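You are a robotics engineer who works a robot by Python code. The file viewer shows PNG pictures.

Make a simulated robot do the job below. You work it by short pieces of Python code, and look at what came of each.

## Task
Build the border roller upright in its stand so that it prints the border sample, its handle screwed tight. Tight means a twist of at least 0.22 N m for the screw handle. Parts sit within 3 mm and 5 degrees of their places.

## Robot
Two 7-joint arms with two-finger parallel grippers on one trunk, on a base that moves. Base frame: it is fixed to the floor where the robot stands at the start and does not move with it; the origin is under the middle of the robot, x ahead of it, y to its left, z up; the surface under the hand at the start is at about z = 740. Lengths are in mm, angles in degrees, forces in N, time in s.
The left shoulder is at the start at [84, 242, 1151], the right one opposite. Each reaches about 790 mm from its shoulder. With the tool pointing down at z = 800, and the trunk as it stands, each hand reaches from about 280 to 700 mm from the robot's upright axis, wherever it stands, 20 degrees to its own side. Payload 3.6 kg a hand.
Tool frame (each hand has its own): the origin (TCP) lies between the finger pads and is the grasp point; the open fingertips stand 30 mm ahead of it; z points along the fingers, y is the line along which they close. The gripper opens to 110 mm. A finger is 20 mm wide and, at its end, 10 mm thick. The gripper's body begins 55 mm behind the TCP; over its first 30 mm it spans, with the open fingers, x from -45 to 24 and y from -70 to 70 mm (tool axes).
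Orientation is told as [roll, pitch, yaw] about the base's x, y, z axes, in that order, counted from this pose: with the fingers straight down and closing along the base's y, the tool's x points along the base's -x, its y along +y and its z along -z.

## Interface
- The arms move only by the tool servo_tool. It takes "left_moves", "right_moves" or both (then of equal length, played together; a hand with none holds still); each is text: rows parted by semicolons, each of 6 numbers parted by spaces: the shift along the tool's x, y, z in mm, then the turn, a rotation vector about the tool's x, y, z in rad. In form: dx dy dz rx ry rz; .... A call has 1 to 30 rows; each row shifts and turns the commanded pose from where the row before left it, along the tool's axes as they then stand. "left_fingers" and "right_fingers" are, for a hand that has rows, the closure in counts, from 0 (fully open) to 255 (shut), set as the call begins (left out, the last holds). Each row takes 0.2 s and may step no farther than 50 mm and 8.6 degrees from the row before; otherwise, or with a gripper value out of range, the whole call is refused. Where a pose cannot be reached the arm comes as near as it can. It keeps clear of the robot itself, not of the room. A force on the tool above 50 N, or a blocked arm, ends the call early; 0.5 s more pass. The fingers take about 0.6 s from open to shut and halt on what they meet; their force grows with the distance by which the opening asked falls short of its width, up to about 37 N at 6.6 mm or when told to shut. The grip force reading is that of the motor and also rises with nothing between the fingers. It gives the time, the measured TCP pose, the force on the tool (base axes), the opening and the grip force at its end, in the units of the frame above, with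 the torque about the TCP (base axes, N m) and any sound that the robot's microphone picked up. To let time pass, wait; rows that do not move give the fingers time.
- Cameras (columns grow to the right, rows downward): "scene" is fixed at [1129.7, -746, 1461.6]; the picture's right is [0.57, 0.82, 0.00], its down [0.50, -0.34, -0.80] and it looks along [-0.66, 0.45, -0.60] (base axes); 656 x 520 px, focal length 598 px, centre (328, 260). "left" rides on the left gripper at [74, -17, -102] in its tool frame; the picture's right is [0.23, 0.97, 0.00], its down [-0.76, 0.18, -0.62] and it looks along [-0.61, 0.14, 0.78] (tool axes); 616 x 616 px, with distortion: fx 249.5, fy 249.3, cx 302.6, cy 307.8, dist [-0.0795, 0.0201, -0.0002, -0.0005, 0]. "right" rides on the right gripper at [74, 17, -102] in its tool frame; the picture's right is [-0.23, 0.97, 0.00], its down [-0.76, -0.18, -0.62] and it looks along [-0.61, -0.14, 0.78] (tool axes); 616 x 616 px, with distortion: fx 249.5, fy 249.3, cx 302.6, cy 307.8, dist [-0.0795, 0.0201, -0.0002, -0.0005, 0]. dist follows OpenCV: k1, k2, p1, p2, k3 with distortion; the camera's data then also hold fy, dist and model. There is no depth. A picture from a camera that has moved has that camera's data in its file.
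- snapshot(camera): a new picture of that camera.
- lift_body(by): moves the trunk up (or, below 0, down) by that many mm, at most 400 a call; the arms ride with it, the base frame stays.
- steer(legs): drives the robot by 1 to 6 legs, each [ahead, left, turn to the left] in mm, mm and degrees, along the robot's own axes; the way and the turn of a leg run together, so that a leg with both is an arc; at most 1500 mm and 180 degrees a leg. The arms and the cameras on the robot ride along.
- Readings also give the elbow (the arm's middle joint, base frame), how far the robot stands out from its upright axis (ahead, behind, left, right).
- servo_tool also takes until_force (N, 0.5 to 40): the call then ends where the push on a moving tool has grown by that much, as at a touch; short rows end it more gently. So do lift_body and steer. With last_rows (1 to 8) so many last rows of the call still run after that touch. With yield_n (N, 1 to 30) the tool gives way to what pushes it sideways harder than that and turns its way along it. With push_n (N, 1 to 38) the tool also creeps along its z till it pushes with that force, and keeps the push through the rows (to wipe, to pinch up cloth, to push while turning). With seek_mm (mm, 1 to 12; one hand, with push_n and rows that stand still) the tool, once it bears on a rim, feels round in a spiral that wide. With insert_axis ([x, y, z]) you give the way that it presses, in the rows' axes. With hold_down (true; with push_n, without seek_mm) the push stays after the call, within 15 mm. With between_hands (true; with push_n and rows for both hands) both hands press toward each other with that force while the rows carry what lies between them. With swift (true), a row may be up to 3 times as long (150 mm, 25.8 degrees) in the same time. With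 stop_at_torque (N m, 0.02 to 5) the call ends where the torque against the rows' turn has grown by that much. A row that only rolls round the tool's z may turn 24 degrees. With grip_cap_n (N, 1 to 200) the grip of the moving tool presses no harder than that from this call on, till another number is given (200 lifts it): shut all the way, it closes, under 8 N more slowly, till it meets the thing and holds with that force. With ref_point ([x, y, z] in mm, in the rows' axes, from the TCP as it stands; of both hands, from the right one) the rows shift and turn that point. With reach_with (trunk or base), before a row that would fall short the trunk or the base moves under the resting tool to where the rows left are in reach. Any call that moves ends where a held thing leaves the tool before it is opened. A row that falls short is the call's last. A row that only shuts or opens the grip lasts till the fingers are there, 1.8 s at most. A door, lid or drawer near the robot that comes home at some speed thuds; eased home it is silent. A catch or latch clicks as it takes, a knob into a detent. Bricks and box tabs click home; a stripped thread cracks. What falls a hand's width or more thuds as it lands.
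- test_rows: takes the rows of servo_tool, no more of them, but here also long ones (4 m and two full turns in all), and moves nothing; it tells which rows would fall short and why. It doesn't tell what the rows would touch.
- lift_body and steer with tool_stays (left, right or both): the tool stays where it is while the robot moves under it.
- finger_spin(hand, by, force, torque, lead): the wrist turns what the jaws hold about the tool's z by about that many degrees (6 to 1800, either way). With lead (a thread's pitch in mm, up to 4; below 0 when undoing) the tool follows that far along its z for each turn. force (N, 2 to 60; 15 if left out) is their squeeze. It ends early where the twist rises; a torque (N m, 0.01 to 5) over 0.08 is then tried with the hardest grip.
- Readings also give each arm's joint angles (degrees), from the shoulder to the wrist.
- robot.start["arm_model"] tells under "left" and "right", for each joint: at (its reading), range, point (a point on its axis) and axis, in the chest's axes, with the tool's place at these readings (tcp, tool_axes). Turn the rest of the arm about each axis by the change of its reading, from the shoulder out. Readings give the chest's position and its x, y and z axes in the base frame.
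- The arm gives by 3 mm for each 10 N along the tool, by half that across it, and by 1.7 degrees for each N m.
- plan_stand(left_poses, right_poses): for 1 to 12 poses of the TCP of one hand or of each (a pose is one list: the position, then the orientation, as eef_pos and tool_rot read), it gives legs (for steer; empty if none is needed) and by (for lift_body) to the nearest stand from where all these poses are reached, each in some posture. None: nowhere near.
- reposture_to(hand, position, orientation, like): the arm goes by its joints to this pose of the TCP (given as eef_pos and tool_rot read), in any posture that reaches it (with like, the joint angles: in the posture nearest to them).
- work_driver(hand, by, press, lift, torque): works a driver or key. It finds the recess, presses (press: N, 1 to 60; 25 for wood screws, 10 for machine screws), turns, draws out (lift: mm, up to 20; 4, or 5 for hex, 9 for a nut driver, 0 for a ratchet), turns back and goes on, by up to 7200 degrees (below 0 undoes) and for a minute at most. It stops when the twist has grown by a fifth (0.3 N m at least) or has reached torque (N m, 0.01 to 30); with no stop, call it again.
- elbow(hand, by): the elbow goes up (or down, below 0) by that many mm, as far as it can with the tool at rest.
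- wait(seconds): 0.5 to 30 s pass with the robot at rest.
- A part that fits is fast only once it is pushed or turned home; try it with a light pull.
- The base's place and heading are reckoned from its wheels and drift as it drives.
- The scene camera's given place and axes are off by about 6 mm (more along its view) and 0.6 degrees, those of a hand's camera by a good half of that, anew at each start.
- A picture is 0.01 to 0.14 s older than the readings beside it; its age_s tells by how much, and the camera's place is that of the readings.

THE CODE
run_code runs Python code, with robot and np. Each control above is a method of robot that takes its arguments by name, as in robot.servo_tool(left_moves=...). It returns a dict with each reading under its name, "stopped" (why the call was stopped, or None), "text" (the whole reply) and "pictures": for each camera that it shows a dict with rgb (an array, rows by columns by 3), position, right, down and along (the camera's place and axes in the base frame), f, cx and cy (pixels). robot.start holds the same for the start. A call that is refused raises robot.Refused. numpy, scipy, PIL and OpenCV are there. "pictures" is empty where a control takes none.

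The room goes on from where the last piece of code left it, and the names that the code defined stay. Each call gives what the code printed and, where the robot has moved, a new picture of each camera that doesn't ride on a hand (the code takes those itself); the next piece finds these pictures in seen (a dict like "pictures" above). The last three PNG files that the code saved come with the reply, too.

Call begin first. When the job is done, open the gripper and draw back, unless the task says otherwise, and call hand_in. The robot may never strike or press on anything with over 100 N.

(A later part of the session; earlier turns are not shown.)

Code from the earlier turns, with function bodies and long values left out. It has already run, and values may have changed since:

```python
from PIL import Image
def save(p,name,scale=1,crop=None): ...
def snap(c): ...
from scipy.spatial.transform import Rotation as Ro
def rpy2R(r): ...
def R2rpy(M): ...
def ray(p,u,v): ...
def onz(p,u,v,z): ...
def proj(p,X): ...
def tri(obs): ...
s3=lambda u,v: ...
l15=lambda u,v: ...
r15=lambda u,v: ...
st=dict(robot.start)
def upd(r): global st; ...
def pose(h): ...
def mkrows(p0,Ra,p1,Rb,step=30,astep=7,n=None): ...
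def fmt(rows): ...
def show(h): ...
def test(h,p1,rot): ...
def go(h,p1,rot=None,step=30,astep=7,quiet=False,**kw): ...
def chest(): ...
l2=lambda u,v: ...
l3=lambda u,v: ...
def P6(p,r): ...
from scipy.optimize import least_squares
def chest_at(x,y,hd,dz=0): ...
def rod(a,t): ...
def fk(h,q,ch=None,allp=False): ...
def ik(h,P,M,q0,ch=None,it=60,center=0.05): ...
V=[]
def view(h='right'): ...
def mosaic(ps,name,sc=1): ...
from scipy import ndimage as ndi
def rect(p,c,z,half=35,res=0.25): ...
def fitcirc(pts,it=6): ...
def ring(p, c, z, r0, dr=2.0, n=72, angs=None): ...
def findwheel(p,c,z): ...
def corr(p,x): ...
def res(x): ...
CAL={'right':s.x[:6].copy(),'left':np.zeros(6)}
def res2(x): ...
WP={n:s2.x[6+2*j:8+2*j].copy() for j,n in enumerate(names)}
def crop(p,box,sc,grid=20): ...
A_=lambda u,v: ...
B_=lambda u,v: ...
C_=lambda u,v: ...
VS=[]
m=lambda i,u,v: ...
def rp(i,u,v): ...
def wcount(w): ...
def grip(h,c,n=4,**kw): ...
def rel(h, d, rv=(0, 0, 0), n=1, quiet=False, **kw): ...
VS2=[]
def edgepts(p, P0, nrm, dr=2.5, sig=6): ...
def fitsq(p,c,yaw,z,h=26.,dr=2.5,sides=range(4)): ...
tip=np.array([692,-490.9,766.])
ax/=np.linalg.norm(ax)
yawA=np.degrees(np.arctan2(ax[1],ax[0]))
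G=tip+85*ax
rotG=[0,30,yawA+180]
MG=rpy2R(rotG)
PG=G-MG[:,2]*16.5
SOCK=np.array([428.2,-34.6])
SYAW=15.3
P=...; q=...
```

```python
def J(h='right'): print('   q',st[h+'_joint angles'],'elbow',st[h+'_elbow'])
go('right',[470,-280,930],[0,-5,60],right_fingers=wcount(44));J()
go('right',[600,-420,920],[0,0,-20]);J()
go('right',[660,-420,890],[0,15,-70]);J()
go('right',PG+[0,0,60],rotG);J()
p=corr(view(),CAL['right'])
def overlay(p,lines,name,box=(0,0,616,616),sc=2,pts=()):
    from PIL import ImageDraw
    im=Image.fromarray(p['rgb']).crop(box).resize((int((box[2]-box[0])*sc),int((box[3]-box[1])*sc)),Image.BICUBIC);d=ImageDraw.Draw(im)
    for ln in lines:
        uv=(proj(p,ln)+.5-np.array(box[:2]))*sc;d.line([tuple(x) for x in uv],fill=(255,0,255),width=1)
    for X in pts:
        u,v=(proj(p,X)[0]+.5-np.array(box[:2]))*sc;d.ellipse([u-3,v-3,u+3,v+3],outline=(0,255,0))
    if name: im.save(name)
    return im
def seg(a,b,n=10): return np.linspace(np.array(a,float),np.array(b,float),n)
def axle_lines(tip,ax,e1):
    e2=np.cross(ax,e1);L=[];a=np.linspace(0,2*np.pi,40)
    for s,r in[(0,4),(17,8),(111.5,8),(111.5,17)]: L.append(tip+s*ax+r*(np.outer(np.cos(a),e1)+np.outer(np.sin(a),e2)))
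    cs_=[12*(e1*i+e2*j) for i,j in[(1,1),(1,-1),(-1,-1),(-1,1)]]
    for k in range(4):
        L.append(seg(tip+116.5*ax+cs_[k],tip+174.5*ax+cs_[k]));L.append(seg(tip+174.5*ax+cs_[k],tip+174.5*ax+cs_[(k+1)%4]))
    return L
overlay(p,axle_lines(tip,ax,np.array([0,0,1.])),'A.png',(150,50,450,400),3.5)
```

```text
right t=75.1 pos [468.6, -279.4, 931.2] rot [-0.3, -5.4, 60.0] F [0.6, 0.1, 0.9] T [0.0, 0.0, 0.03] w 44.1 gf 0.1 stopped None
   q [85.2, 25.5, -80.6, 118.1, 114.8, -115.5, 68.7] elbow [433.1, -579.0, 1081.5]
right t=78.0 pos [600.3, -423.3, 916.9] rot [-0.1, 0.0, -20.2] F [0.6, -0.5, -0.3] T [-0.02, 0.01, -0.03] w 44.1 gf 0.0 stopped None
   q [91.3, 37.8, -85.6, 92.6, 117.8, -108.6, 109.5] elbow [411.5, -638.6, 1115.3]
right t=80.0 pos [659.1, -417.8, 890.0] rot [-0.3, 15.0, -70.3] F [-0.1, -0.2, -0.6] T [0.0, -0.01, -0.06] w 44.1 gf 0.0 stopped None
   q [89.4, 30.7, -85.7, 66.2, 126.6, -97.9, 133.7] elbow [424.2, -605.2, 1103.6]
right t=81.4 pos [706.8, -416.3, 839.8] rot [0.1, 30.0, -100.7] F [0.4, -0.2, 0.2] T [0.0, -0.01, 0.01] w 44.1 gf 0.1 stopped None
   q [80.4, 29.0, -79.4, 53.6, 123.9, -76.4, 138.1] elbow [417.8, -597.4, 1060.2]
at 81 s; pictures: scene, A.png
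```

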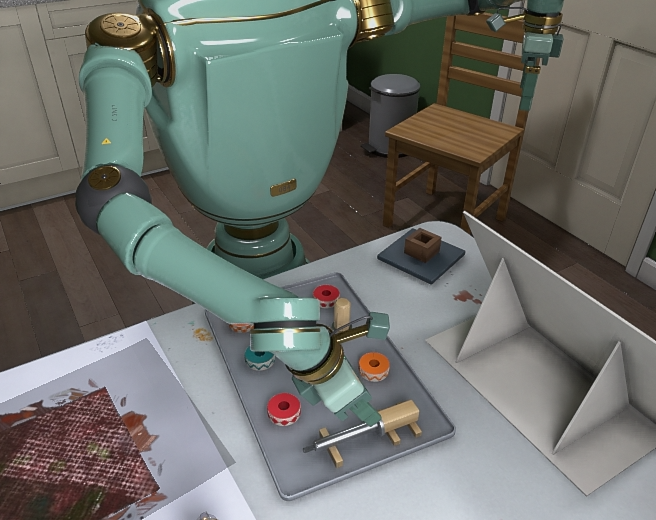

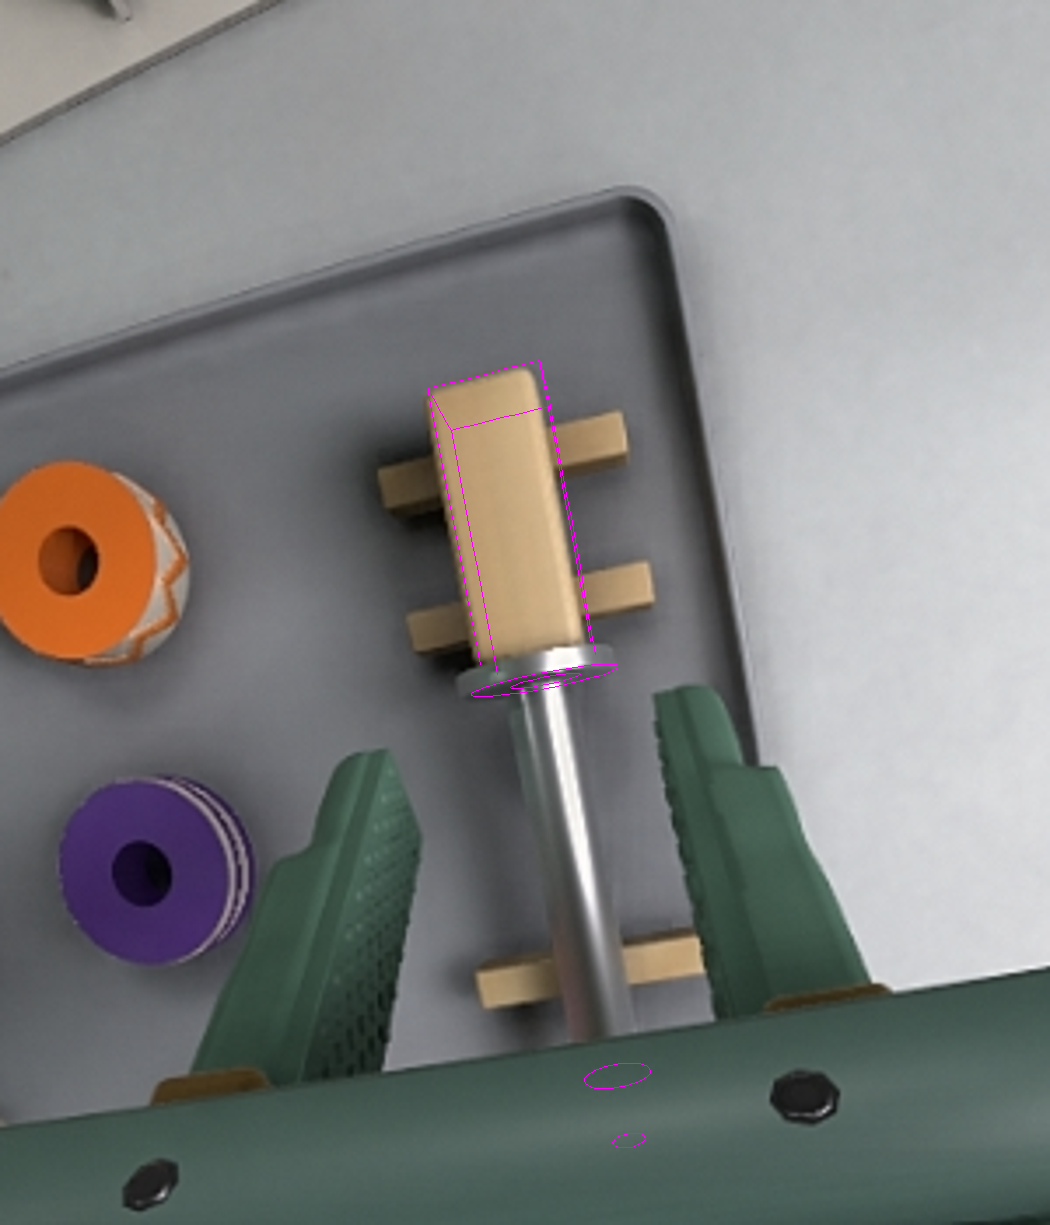

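```python
go('right',PG+[-0.7,0.15,0],rotG,step=10,until_force=6);J()
p=corr(view(),CAL['right'])
overlay(p,axle_lines(tip,ax,np.array([0,0,1.])),'A.png',(150,20,450,400),3.2)
```

```text
right t=84.3 pos [707.6, -414.1, 781.5] rot [0.1, 29.9, -101.3] F [0.2, 0.1, 0.1] T [0.02, 0.05, 0.0] w 44.1 gf 0.0 stopped None
   q [74.9, 23.8, -77.7, 43.3, 122.1, -72.5, 129.4] elbow [416.2, -570.7, 1030.9]
at 84 s; pictures: scene, A.png
```

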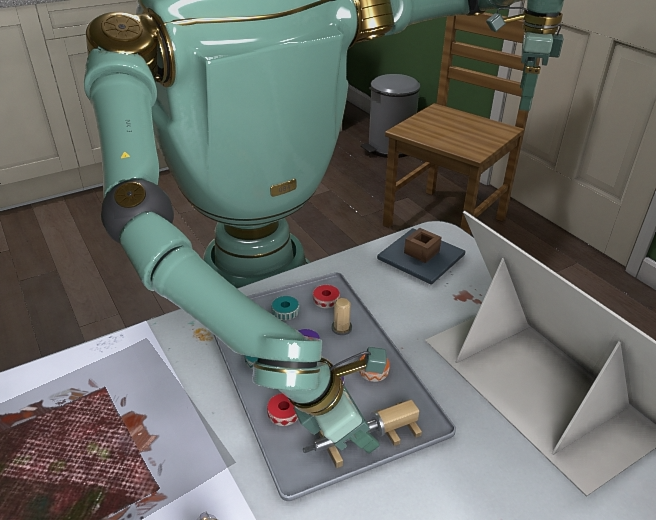

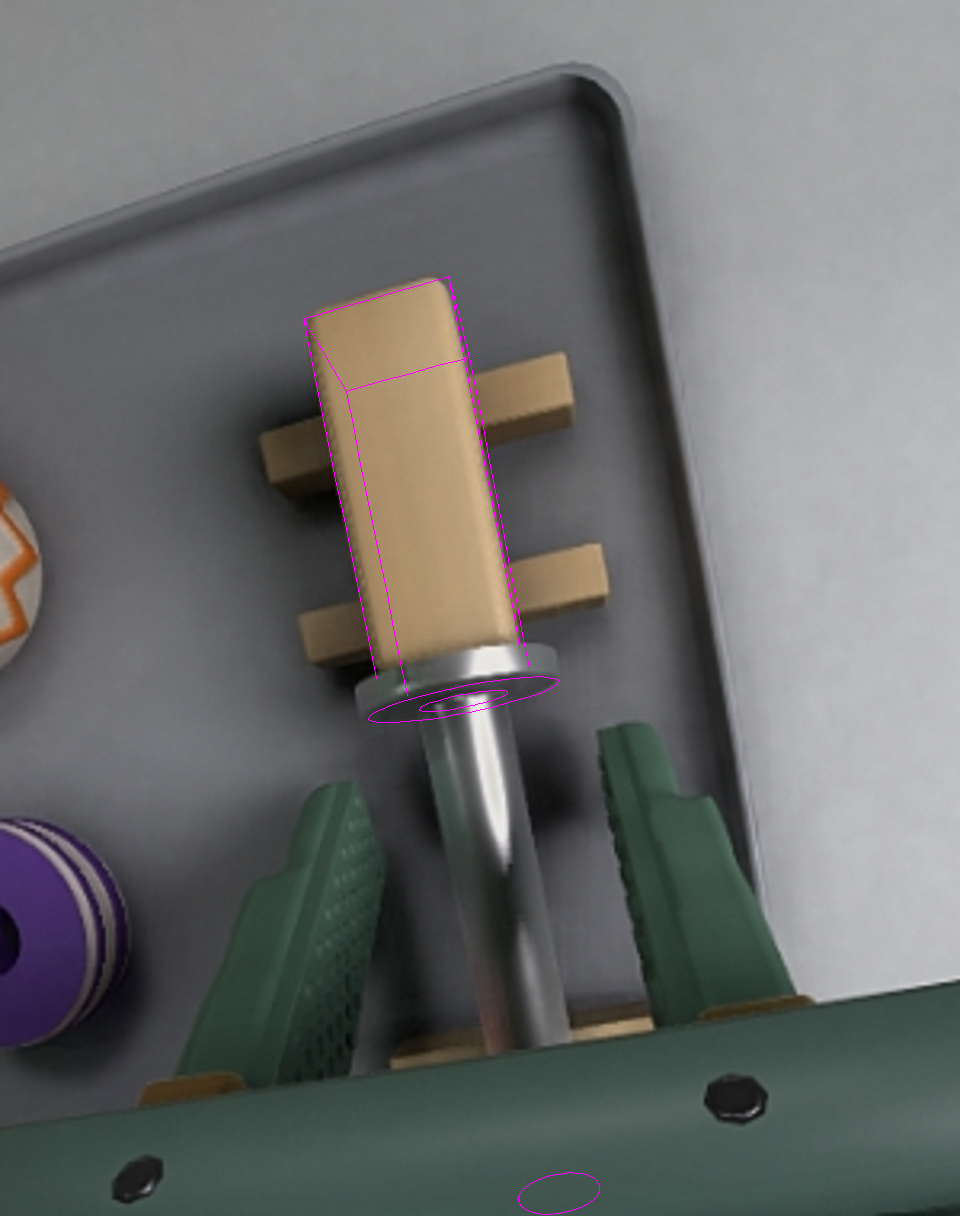

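```python
rel('right',[-1.4,0.3,-0.8],n=1)
grip('right',wcount(22),n=3)
grip('right',255,n=4,grip_cap_n=15)
grip('right',255,n=3,grip_cap_n=200)
pa=corr(view(),CAL['right'])
rel('right',[0,0,30],n=5)
r=upd(robot.wait(seconds=0.6));show('right')
pb=corr(view(),CAL['right'])
a=overlay(pa,axle_lines(tip,ax,np.array([0,0,1.])),None,(200,60,400,380),3.2);b=overlay(pb,[],None,(200,60,400,380),3.2)
Image.fromarray(np.hstack([np.array(a),np.array(b)])).save('A.png')
```

```text
right t=84.8 pos [706.7, -413.7, 782.8] rot [0.1, 29.9, -101.3] F [0.1, -0.3, -0.6] T [0.0, -0.03, 0.02] w 44.1 gf 0.1 stopped None
right t=85.8 pos [705.8, -413.7, 780.5] rot [0.1, 29.9, -101.3] F [-0.7, -0.9, -0.1] T [0.0, 0.01, 0.0] w 21.6 gf 0.0 stopped None
right t=87.6 pos [706.8, -414.2, 782.7] rot [0.2, 30.2, -101.1] F [0.8, -0.4, 1.6] T [-0.05, 0.03, 0.02] w 15.0 gf 12.9 stopped None
right t=88.3 pos [705.3, -414.5, 780.9] rot [0.2, 30.0, -101.2] F [1.1, 0.0, 1.4] T [-0.14, 0.07, 0.04] w 14.9 gf 37.0 stopped None
right t=89.7 pos [704.6, -414.7, 812.2] rot [0.3, 30.0, -101.1] F [0.2, 0.3, -1.4] T [-0.03, 0.03, 0.0] w 14.9 gf 36.8 stopped None
right t=90.3 pos [706.5, -415.0, 811.6] rot [0.3, 30.0, -101.1] F [0.1, 0.6, -1.5] T [-0.06, -0.01, -0.02] w 14.9 gf 37.4 stopped None
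at 90 s; pictures: scene, A.png
```

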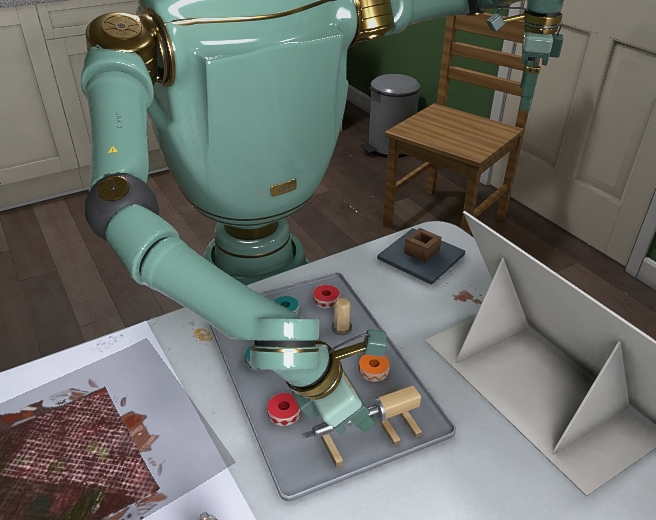

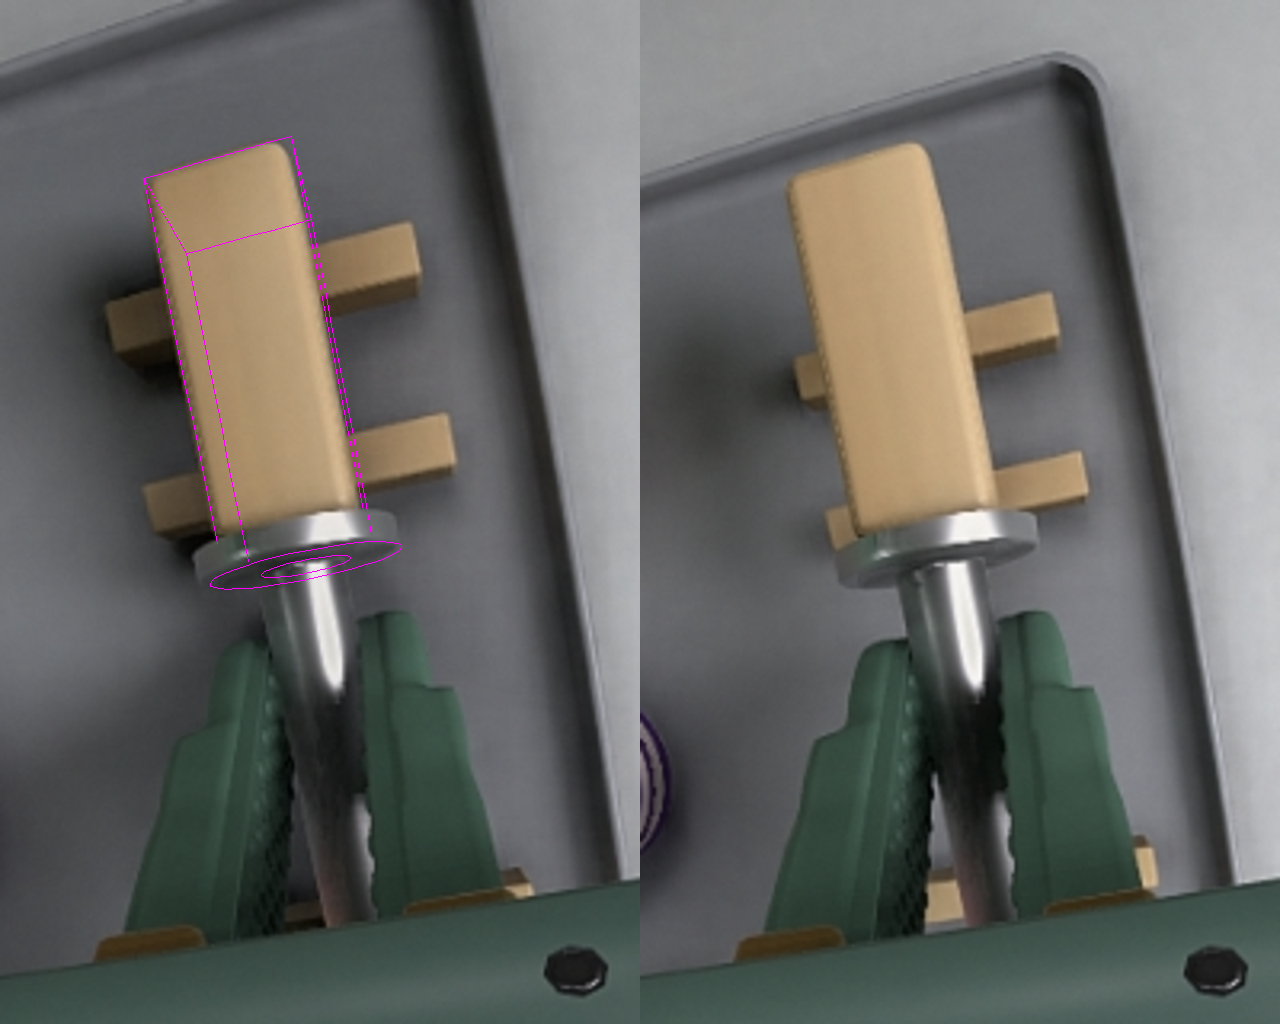

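```python
Ppick=np.array([706.2,-414.2,781.3]);Mpick=rpy2R([0,30,yawA+180])
tipT=Mpick.T@(tip-Ppick);tipT[1]=0;axT=Mpick.T@ax;print(tipT,axT)
endT=tipT+174.5*axT
go('right',[680,-420,900],[0,20,-90],step=20,astep=6);J()
go('right',[560,-390,940],[0,0,-20],step=20,astep=6);J()
go('right',[480,-280,950],[0,-10,70],step=20,astep=6);J()
Mpl=rpy2R([0,-60,SYAW+90])
Ppl=lambda z:np.r_[SOCK,z]-Mpl@endT
print(Ppl(830))
go('right',Ppl(830),Mpl,step=20,astep=6);J()
def sock_lines(c,yaw,z=789.5):
    L=[]
    for h in(26,15.6):
        cs_=[np.r_[c+h*np.sqrt(2)*np.array([np.cos(a),np.sin(a)]),z] for a in np.radians(yaw+45+90*np.arange(5))]
        L+=[seg(cs_[k],cs_[k+1]) for k in range(4)]
    return L
def camtool(h='right'):
    # calibrated camera in the tool frame, as a picture-like dict
    if h=='right': b=dict(position=np.array([74,17,-102.]),right=np.array([-.2272,.9738,-.0008]),down=None,along=np.array([-.607,-.1408,.782]))
    b['along']/=np.linalg.norm(b['along']);b['right']-=b['along']*(b['right']@b['along']);b['right']/=np.linalg.norm(b['right']);b['down']=np.cross(b['along'],b['right'])
    return b
Ms=[p_['M'].T@np.array([p_['right'],p_['down'],p_['along']]).T for p_ in V+VS+VS2];Ps=[p_['M'].T@(p_['position']-p_['P']) for p_ in V+VS+VS2]
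CM=Ro.from_matrix(Ms).mean().as_matrix();CP=np.mean(Ps,0);print(CP,np.std(Ps,0),CM*100)
def intool(p):
    q=dict(p);q['position']=CP;q['right'],q['down'],q['along']=CM.T;return corr(q,CAL['right'])
p0=view();p=corr(p0,CAL['right'])
a=overlay(p,sock_lines(SOCK,SYAW),None,(170,0,420,380),3);b=overlay(intool(p0),axle_lines(tipT,axT,np.array([0,1.,0])),None,(170,0,420,380),3)
Image.fromarray(np.hstack([np.array(a),np.array(b)])).save('A.png')
```

```text
[-75.2    0.   -25.75] [0.87 0.   0.5 ]
right t=91.8 pos [680.2, -420.8, 898.9] rot [-0.3, 20.0, -90.2] F [0.4, 1.0, -1.1] T [-0.02, 0.03, 0.0] w 14.9 gf 36.7 stopped None
   q [88.1, 32.2, -82.1, 64.6, 125.0, -91.6, 146.8] elbow [421.5, -613.5, 1100.7]
right t=94.7 pos [559.9, -390.5, 940.9] rot [0.2, 0.1, -19.9] F [-0.3, -0.2, -1.3] T [0.0, -0.04, -0.01] w 14.9 gf 36.9 stopped None
   q [93.9, 37.7, -85.7, 103.1, 121.6, -111.5, 121.2] elbow [412.1, -638.9, 1124.0]
right t=98.4 pos [479.8, -279.4, 951.2] rot [0.0, -10.2, 70.2] F [-0.7, -0.7, -1.0] T [0.03, -0.01, -0.05] w 14.9 gf 37.1 stopped None
   q [83.2, 27.3, -74.5, 118.2, 115.1, -114.8, 55.0] elbow [431.9, -592.7, 1076.0]
[432.24 -49.36 926.5 ]
right t=101.3 pos [433.6, -50.2, 924.3] rot [-0.5, -59.9, 105.4] F [-0.3, -0.9, -2.1] T [0.01, -0.01, 0.01] w 14.9 gf 37.4 stopped None
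   q [48.1, 0.5, -56.5, 97.5, 92.9, -78.8, -15.2] elbow [350.2, -450.1, 918.6]
[  73.41   17.46 -100.88] [1.02 0.61 0.63] [[-22.71 -76.14 -60.71]
 [ 97.39 -17.8  -14.12]
 [ -0.05 -62.33  78.2 ]]
at 101 s; pictures: scene, A.png
```

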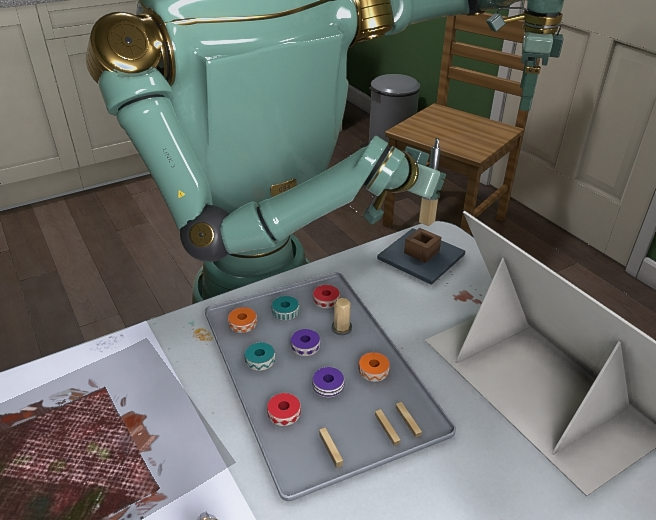

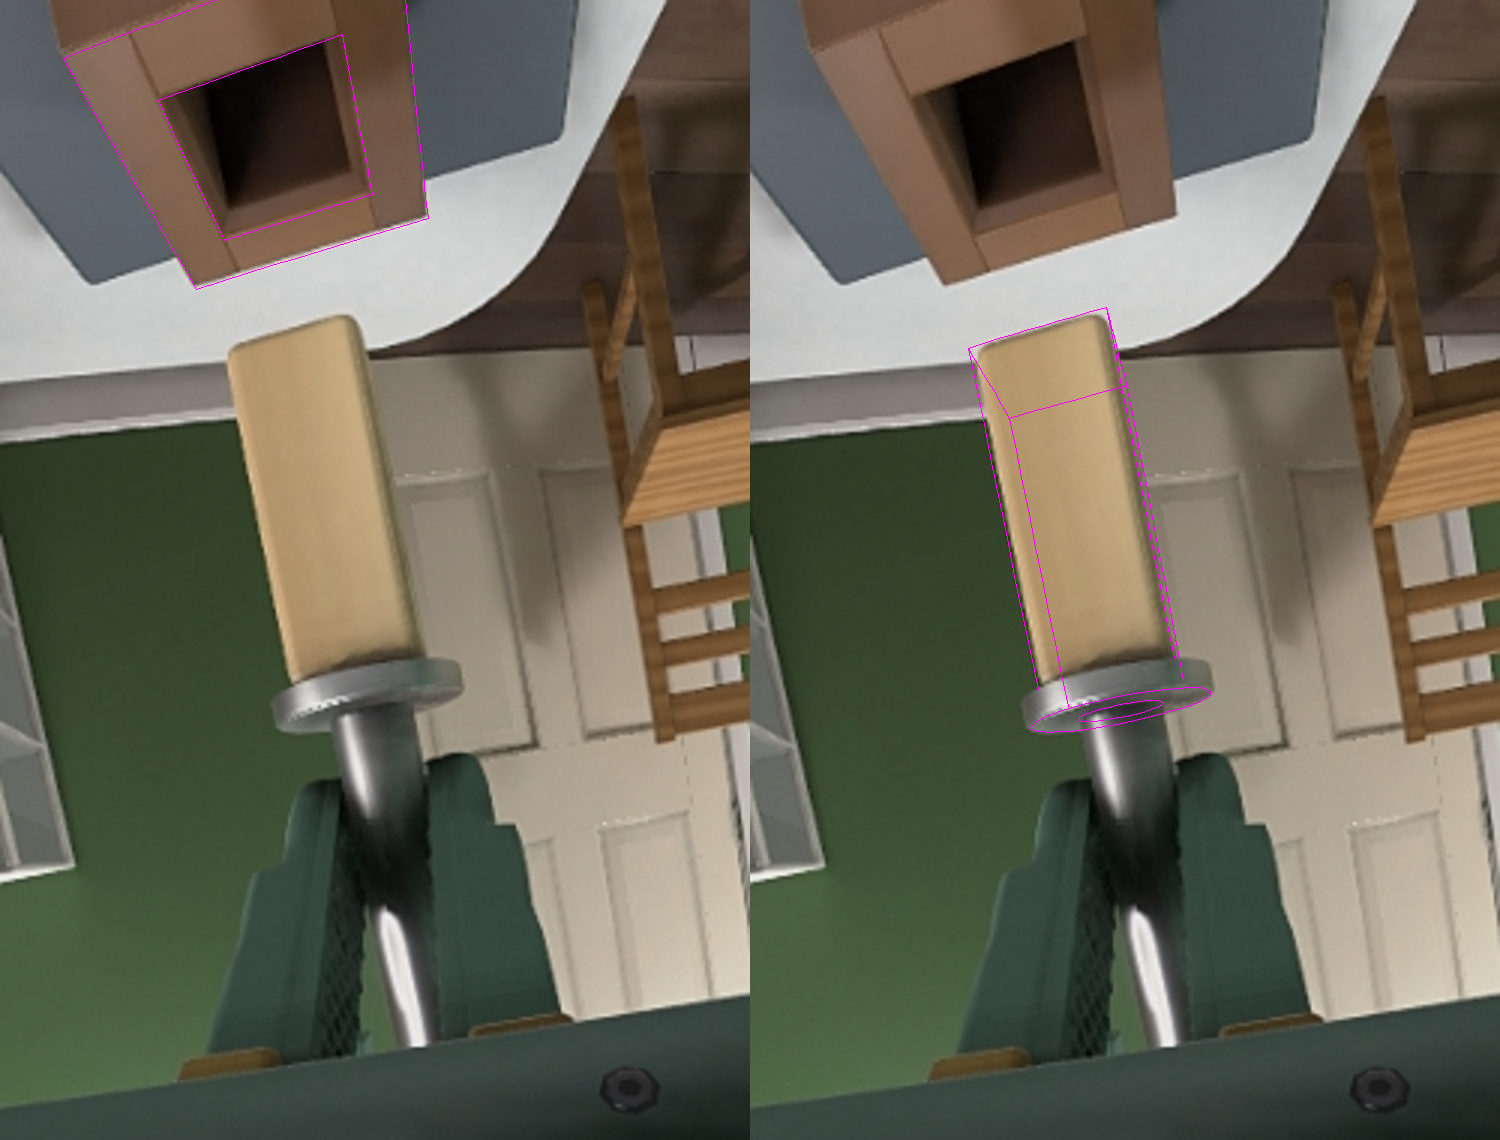

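```python
r=upd(robot.elbow(hand='right',by=70));show('right');J()
def est(h='right'):
    # fuse the pose reading with the joint-based pose
    P,M=pose(h);Pf,Mf=fk(h,st[h+'_joint angles']);return P,M,Pf
go('right',Ppl(795),Mpl,step=8);J()
p0=view();p=corr(p0,CAL['right'])
a=overlay(p,sock_lines(SOCK,SYAW),None,(170,20,420,300),3);b=overlay(intool(p0),axle_lines(tipT,axT,np.array([0,1.,0])),None,(170,20,420,300),3)
Image.fromarray(np.hstack([np.array(a),np.array(b)])).save('A.png')
print(Ppl(795),est()[2],p0['position']-p0['M']@CP)
save(snap('scene'),'B.png',6,(370,150,490,290))
```

```text
right t=102.4 pos [433.6, -49.8, 926.1] rot [-0.6, -59.9, 105.4] F [-0.1, 0.5, -0.8] T [0.02, 0.0, -0.06] w 14.9 gf 37.3 stopped None
   q [67.2, 8.5, -77.8, 97.5, 99.4, -52.6, -18.0] elbow [413.0, -493.4, 987.2]
right t=104.0 pos [431.8, -49.7, 889.1] rot [0.4, -60.3, 105.1] F [-0.1, -0.3, -1.9] T [0.0, -0.03, 0.04] w 14.9 gf 36.8 stopped None
   q [62.9, 8.0, -78.4, 93.9, 99.8, -51.5, -24.6] elbow [401.0, -489.2, 968.9]
[432.24 -49.36 891.5 ] [430.57 -48.12 889.8 ] [432.55 -49.22 888.92]
at 104 s; pictures: scene, A.png, B.png
```

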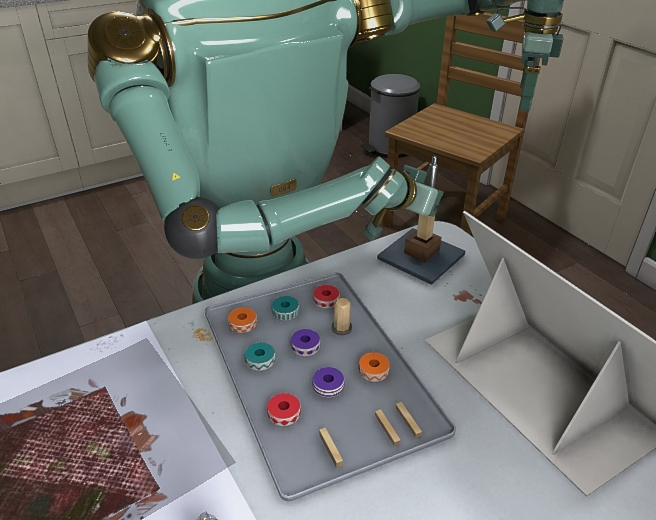

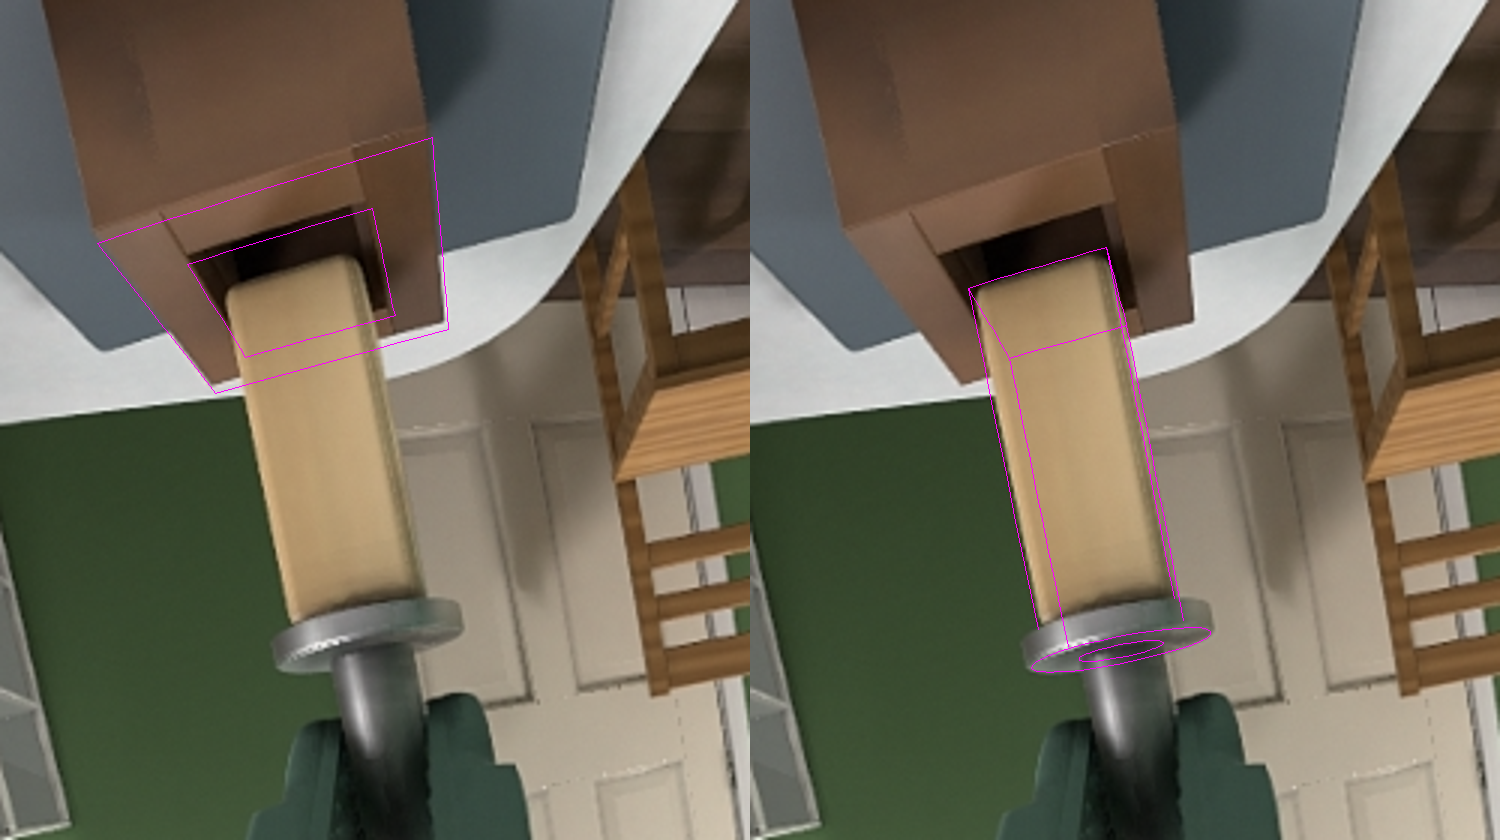

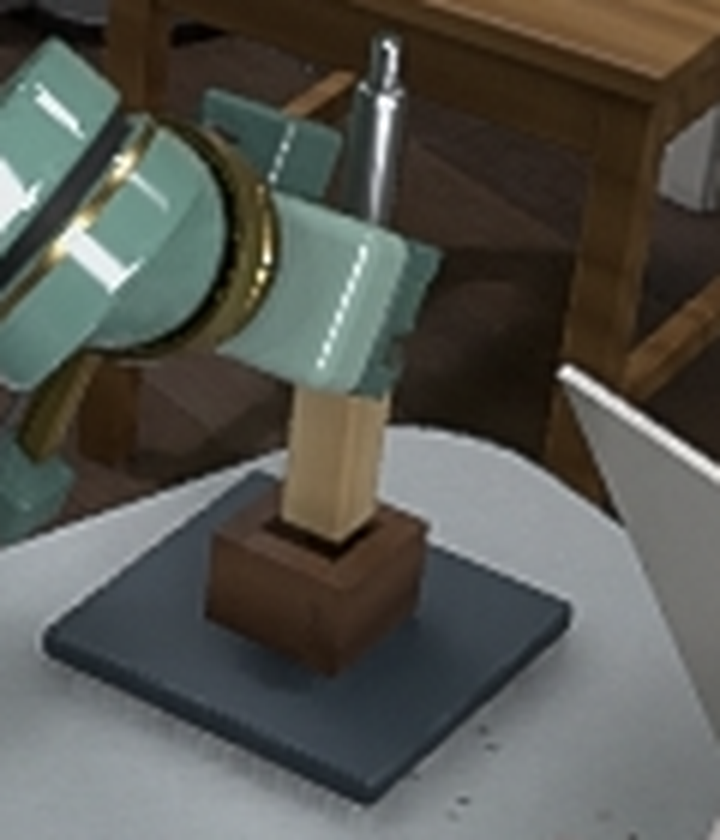

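```python
rel('right',-0.6*Mpl[:,1],n=1)
for k in range(6):
    r=rel('right',[0,0,-8],n=4,until_force=8)
    if r['stopped']: break
J()
p0=view();save(p0,'A.png',3,(170,20,420,380))
```

```text
right t=104.5 pos [432.5, -47.9, 889.8] rot [0.4, -60.3, 105.1] F [-0.4, 0.8, -0.9] T [-0.05, 0.04, 0.02] w 14.9 gf 37.2 stopped None
right t=105.6 pos [432.9, -49.1, 884.2] rot [0.1, -60.0, 105.4] F [-0.1, -2.6, 5.3] T [-0.17, -0.07, -0.06] w 14.9 gf 37.3 stopped None
right t=106.9 pos [432.6, -50.3, 883.6] rot [0.6, -59.9, 105.0] F [-1.2, -1.1, -1.9] T [-0.22, 0.07, 0.02] w 14.9 gf 36.7 stopped stopped in row 4 (right hand): the force on the tool changed by as much as was asked; the commanded pose now lies on the row's line, as far along as the tool got
   q [62.4, 7.8, -78.5, 92.9, 100.1, -51.6, -25.8] elbow [398.3, -486.6, 963.7]
at 107 s; pictures: scene, A.png
```

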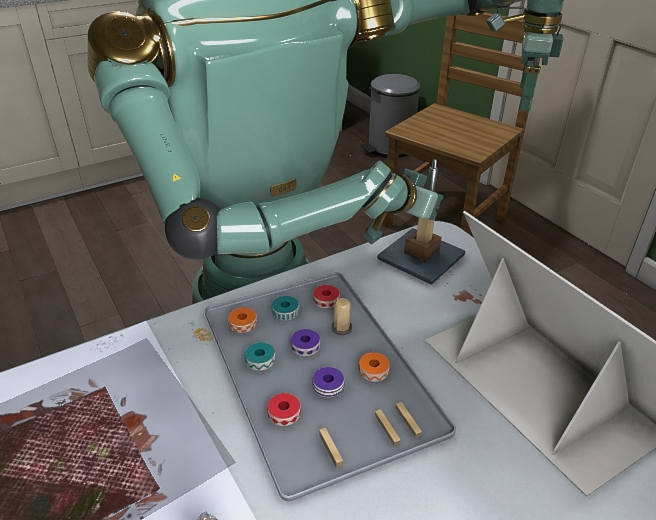

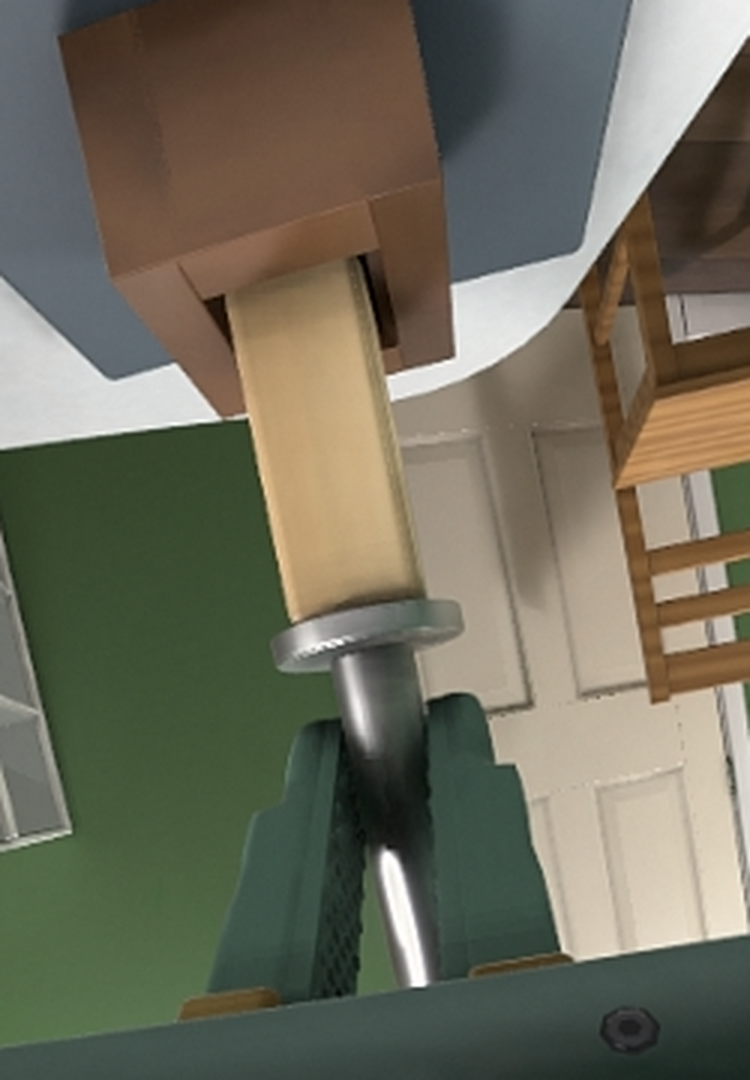

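```python
fw=np.array([np.cos(np.radians(105.3)),np.sin(np.radians(105.3)),0])
rel('right',-1.5*fw,n=2)
for k in range(10):
    r=rel('right',[0,0,-4],n=2,until_force=8)
    if r['stopped'] or st['right_ft_force'][2]>4: break
p0=view();save(p0,'A.png',3,(170,20,420,380))
```

```text
right t=107.5 pos [432.4, -50.7, 884.1] rot [0.3, -60.3, 105.2] F [-0.8, -0.1, -1.4] T [0.0, -0.02, 0.0] w 14.9 gf 37.2 stopped None
right t=108.2 pos [432.5, -49.8, 878.9] rot [0.6, -60.2, 104.9] F [-1.9, 0.2, -0.6] T [-0.09, 0.1, 0.03] w 14.9 gf 36.8 stopped None
right t=109.1 pos [432.4, -50.3, 875.8] rot [0.6, -60.2, 104.9] F [-1.2, -0.3, -0.2] T [-0.07, 0.11, 0.03] w 14.9 gf 37.2 stopped None
right t=109.9 pos [433.2, -48.6, 871.7] rot [0.6, -60.2, 104.9] F [-1.4, -0.5, -0.1] T [-0.04, 0.11, 0.06] w 14.9 gf 37.5 stopped None
right t=110.6 pos [432.6, -49.5, 868.3] rot [0.6, -60.1, 105.0] F [-1.1, 0.1, -0.8] T [-0.07, 0.09, 0.03] w 14.9 gf 37.9 stopped None
right t=111.3 pos [431.9, -50.1, 863.6] rot [0.8, -60.1, 104.9] F [-1.3, 0.7, -1.0] T [-0.02, 0.08, 0.08] w 14.9 gf 36.8 stopped None
right t=112.1 pos [433.3, -48.7, 860.8] rot [0.7, -60.1, 104.9] F [-0.6, -0.9, -0.2] T [-0.05, 0.15, 0.03] w 14.9 gf 37.1 stopped None
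right t=112.8 pos [432.1, -50.5, 856.7] rot [0.5, -60.1, 105.1] F [-0.6, -1.7, 0.0] T [-0.03, 0.08, 0.05] w 14.9 gf 37.2 stopped None
right t=113.5 pos [432.2, -49.0, 852.6] rot [0.4, -60.0, 105.3] F [0.9, -2.1, -0.7] T [-0.12, 0.0, 0.06] w 14.9 gf 37.3 stopped None
right t=114.7 pos [432.0, -49.1, 852.4] rot [0.1, -60.2, 105.5] F [0.8, -2.1, 2.3] T [-0.08, -0.08, 0.02] w 14.9 gf 37.2 stopped stopped in row 2 (right hand): the force on the tool changed by as much as was asked; the commanded pose now lies on the row's line, as far along as the tool got
at 115 s; pictures: scene, A.png
```

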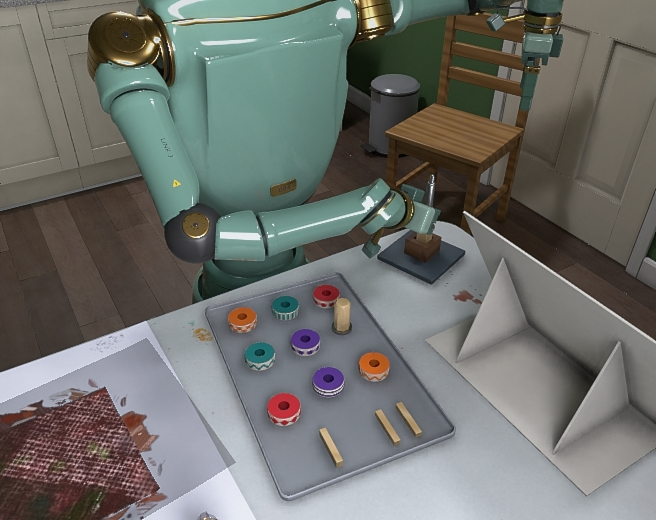

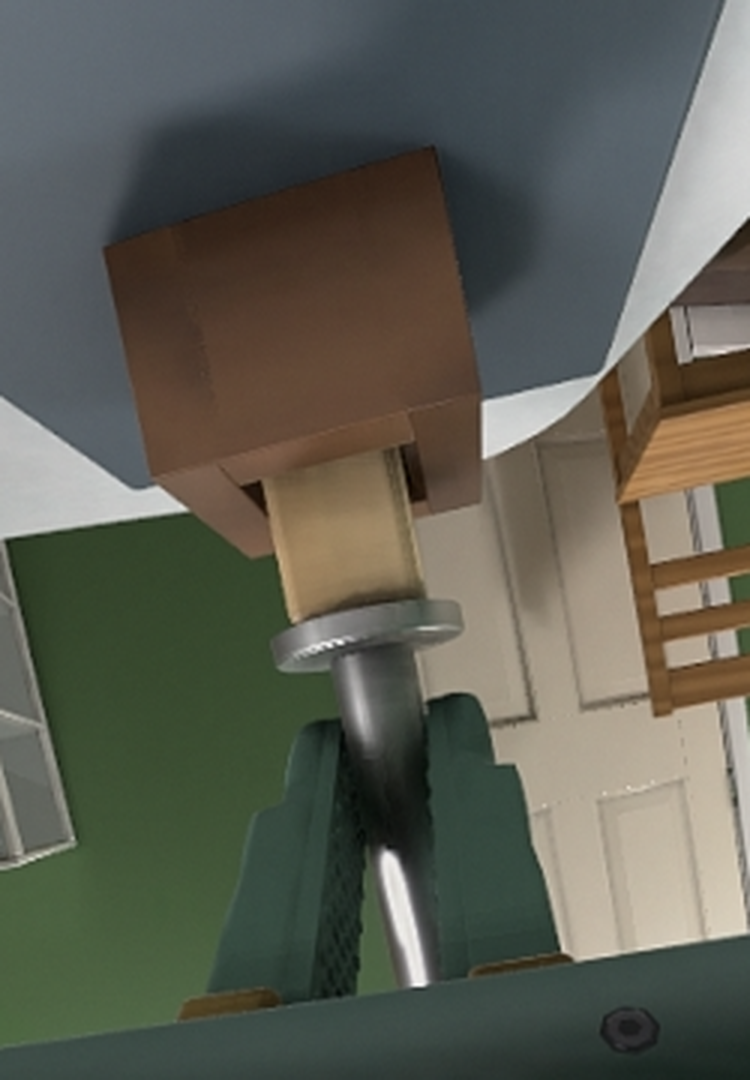

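```python
rel('right',[0,0,-3],n=3)
rel('right',[0,0,3],n=2)
grip('right',wcount(50),n=3)
P,M=pose('right')
go('right',P-fw*55+[0,0,25],None,step=12)
p0=view();save(p0,'A.png',2,(100,0,520,400))
go('right',P-fw*70+[0,0,120],[0,-40,100],step=20);J()
VA=[view()]
go('right',[425,-45,965],[0,-25,80],step=20);J()
VA.append(view())
mosaic(VA,'B.png',1.3)
```

```text
right t=115.4 pos [432.0, -49.2, 852.3] rot [0.1, -60.2, 105.4] F [0.7, -3.2, 7.0] T [-0.06, -0.04, 0.01] w 14.9 gf 37.4 stopped None
right t=116.0 pos [431.9, -49.2, 852.3] rot [0.0, -60.2, 105.4] F [1.0, -2.3, 1.1] T [-0.04, -0.08, 0.02] w 14.9 gf 37.0 stopped None
right t=117.0 pos [430.4, -49.4, 850.9] rot [0.1, -60.2, 105.4] F [0.4, -0.1, -0.2] T [-0.02, 0.01, 0.01] w 50.1 gf 0.0 stopped None
right t=118.7 pos [447.0, -101.3, 877.0] rot [0.1, -60.1, 105.2] F [0.3, -0.6, -0.1] T [0.0, 0.01, -0.01] w 50.1 gf 0.1 stopped None
right t=120.2 pos [450.3, -118.1, 970.0] rot [0.1, -40.3, 100.0] F [-0.1, 1.6, 0.5] T [0.0, 0.01, 0.0] w 50.1 gf 0.1 stopped None
   q [85.9, 15.1, -82.0, 108.0, 104.0, -68.7, 8.4] elbow [447.6, -526.9, 1079.2]
right t=121.5 pos [423.3, -44.5, 964.5] rot [-0.3, -24.3, 80.1] F [-0.4, 0.1, -0.7] T [0.03, 0.03, -0.01] w 50.1 gf 0.1 stopped None
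   q [99.5, -6.5, -92.3, 98.5, 99.8, -78.0, 49.6] elbow [453.3, -409.8, 1150.6]
at 121 s; pictures: scene, A.png, B.png
```

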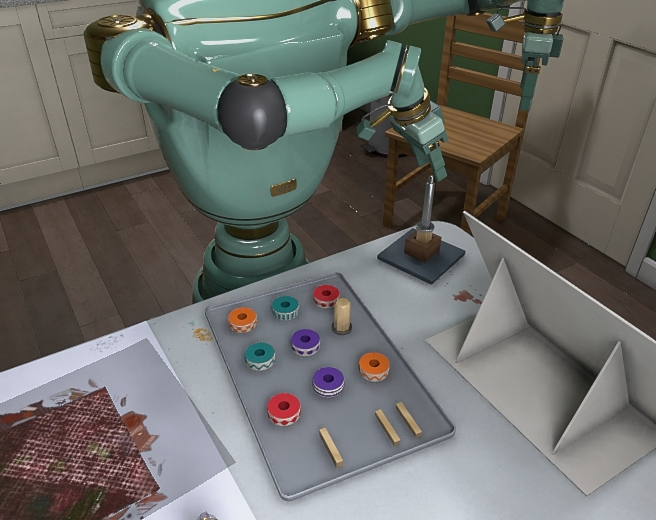

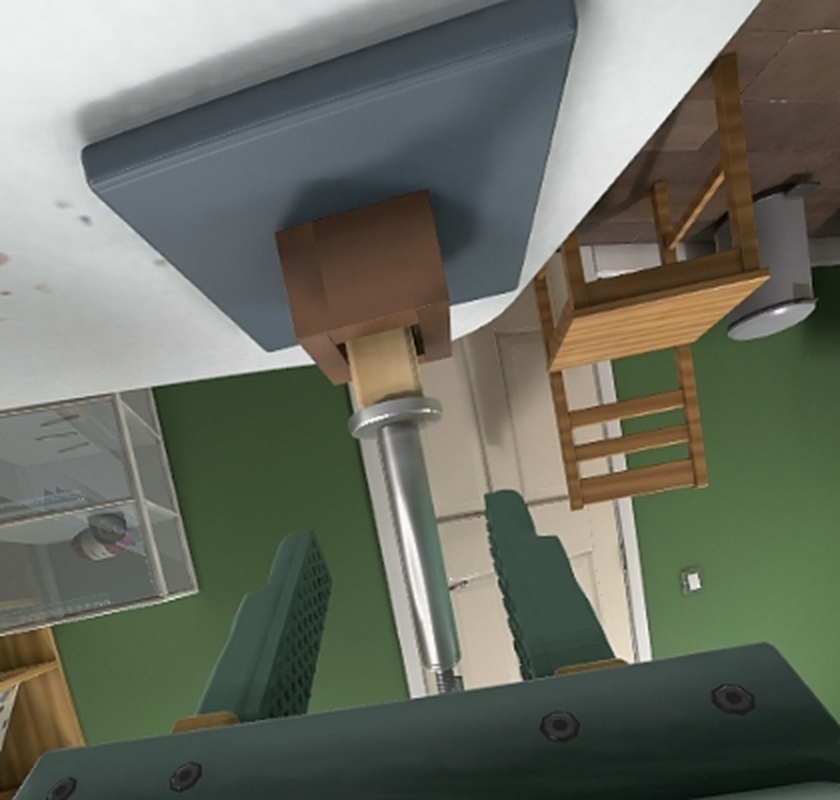

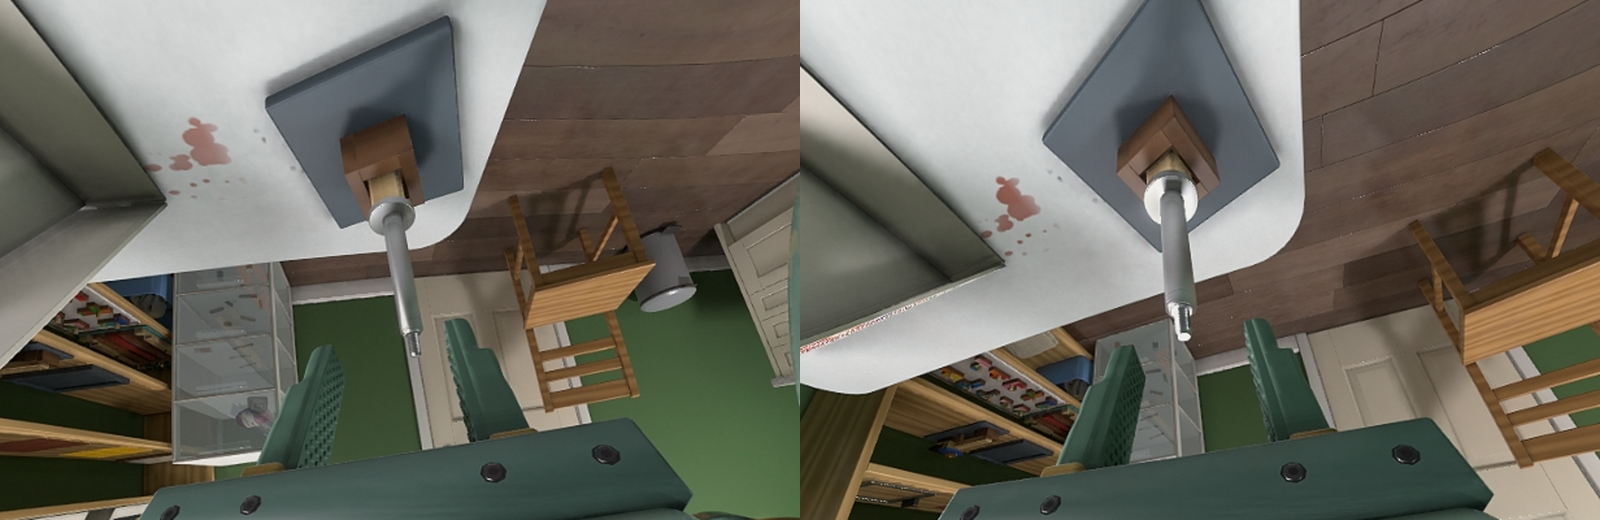

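```python
VAC=[corr(p,CAL['right']) for p in VA]
print('tip',tri([(VAC[0],415.5/1.3,353/1.3),(VAC[1],384/1.3,336/1.3)]))
print('shoulder',tri([(VAC[0],411.5/1.3,328/1.3),(VAC[1],381/1.3,303/1.3)]))
print('flange',tri([(VAC[0],392/1.3,218/1.3),(VAC[1],371/1.3,201/1.3)]))
WT=np.array([-3.3,0,26.4])
order=['t_zig','r_dots','p_lines','o_check','r_dia','t_bars']
for phi in (20,45,70):
    print(phi);M=rpy2R([0,30,phi+180]);q=np.array(st['right_joint angles']);q[6]=-100
    for n,C in [(n,np.r_[WP[n],752.3]) for n in order]+[('hi',np.r_[SOCK,960]),('lo',np.r_[SOCK,826.5])]:
        q,e,mg,el=ik('right',C-M@WT,M,q);print('  ',n,q.round(),round(e,1),round(mg),el.round())
```

```text
tip (array([427.87, -33.67, 928.12]), [[-0.5, 0.7], [0.6, -1.1]])
shoulder (array([427.41, -35.99, 909.96]), [[-0.0, 0.0], [0.0, -0.0]])
flange (array([427.89, -34.52, 817.25]), [[-0.6, 0.6], [0.4, -0.8]])
20
   t_zig [  56.   61.  -86.  126.   43.  -67. -101.] 0.0 18 [ 275. -730. 1033.]
   r_dots [  44.   29.  -83.  126.   44. -107.  -78.] 0.0 18 [ 311. -595.  917.]
   p_lines [  62.   42.  -80.  104.   55.  -70. -111.] 0.0 40 [ 347. -659. 1002.]
   o_check [ 35.  63. -78. 140.  31. -80. -93.] 0.0 4 [ 222. -736. 1004.]
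   r_dia [  63.   53.  -82.  103.   59.  -58. -123.] 0.0 41 [ 317. -704. 1032.]
   t_bars [ 39.  45. -80. 135.  38. -97. -85.] 0.0 9 [ 269. -671.  945.]
   hi [ 105.  -19.  -93.   98.   98. -107.  -47.] 0.0 4 [ 431. -340. 1175.]
   lo [  70.  -17.  -95.   92.   69. -115.  -56.] 0.0 6 [ 396. -352. 1004.]
45
   t_zig [  70.   65. -100.  121.   55.  -45. -140.] 0.0 23 [ 282. -741. 1070.]
   r_dots [  55.   37.  -90.  127.   46.  -82. -107.] 0.0 17 [ 334. -634.  962.]
   p_lines [  77.   45.  -98.   99.   70.  -47. -148.] 0.0 24 [ 365. -673. 1054.]
   o_check [  51.   70.  -91.  136.   37.  -55. -126.] 0.0 8 [ 234. -754. 1052.]
   r_dia [  72.   55.  -91.   96.   83.  -44. -169.] 0.0 3 [ 325. -710. 1058.]
   t_bars [  52.   53.  -89.  134.   42.  -71. -115.] 0.0 10 [ 287. -703.  996.]
   hi [ 98. -11. -90. 104.  90. -97. -79.] 0.0 12 [ 448. -383. 1145.]
   lo [ 69.  -9. -92.  98.  64. -98. -89.] 0.0 14 [ 407. -393.  996.]
70
   t_zig [  71.   64.  -97.  113.   88.  -43. -171.] 109.8 1 [ 286. -740. 1072.]
   r_dots [  73.   39. -105.  123.   55.  -57. -137.] 0.0 21 [ 375. -646. 1028.]
   p_lines [  51.   39.  -56.   89.   91.  -73. -171.] 122.6 1 [ 328. -649.  970.]
   o_check [  70.   71. -107.  130.   61.  -40. -170.] 0.0 2 [ 255. -756. 1082.]
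   r_dia [  37.   34.  -25.   84.   93.  -94. -171.] 180.2 1 [ 290. -637.  929.]
   t_bars [  61.   56.  -94.  128.   59.  -55. -155.] 0.0 16 [ 299. -714. 1026.]
   hi [  93.   -5.  -85.  104.   91.  -87. -115.] 0.0 18 [ 454. -415. 1118.]
   lo [  74.   -4.  -93.   98.   70.  -79. -123.] 0.0 19 [ 425. -421. 1017.]
at 121 s; pictures: none, as the robot has not moved
```

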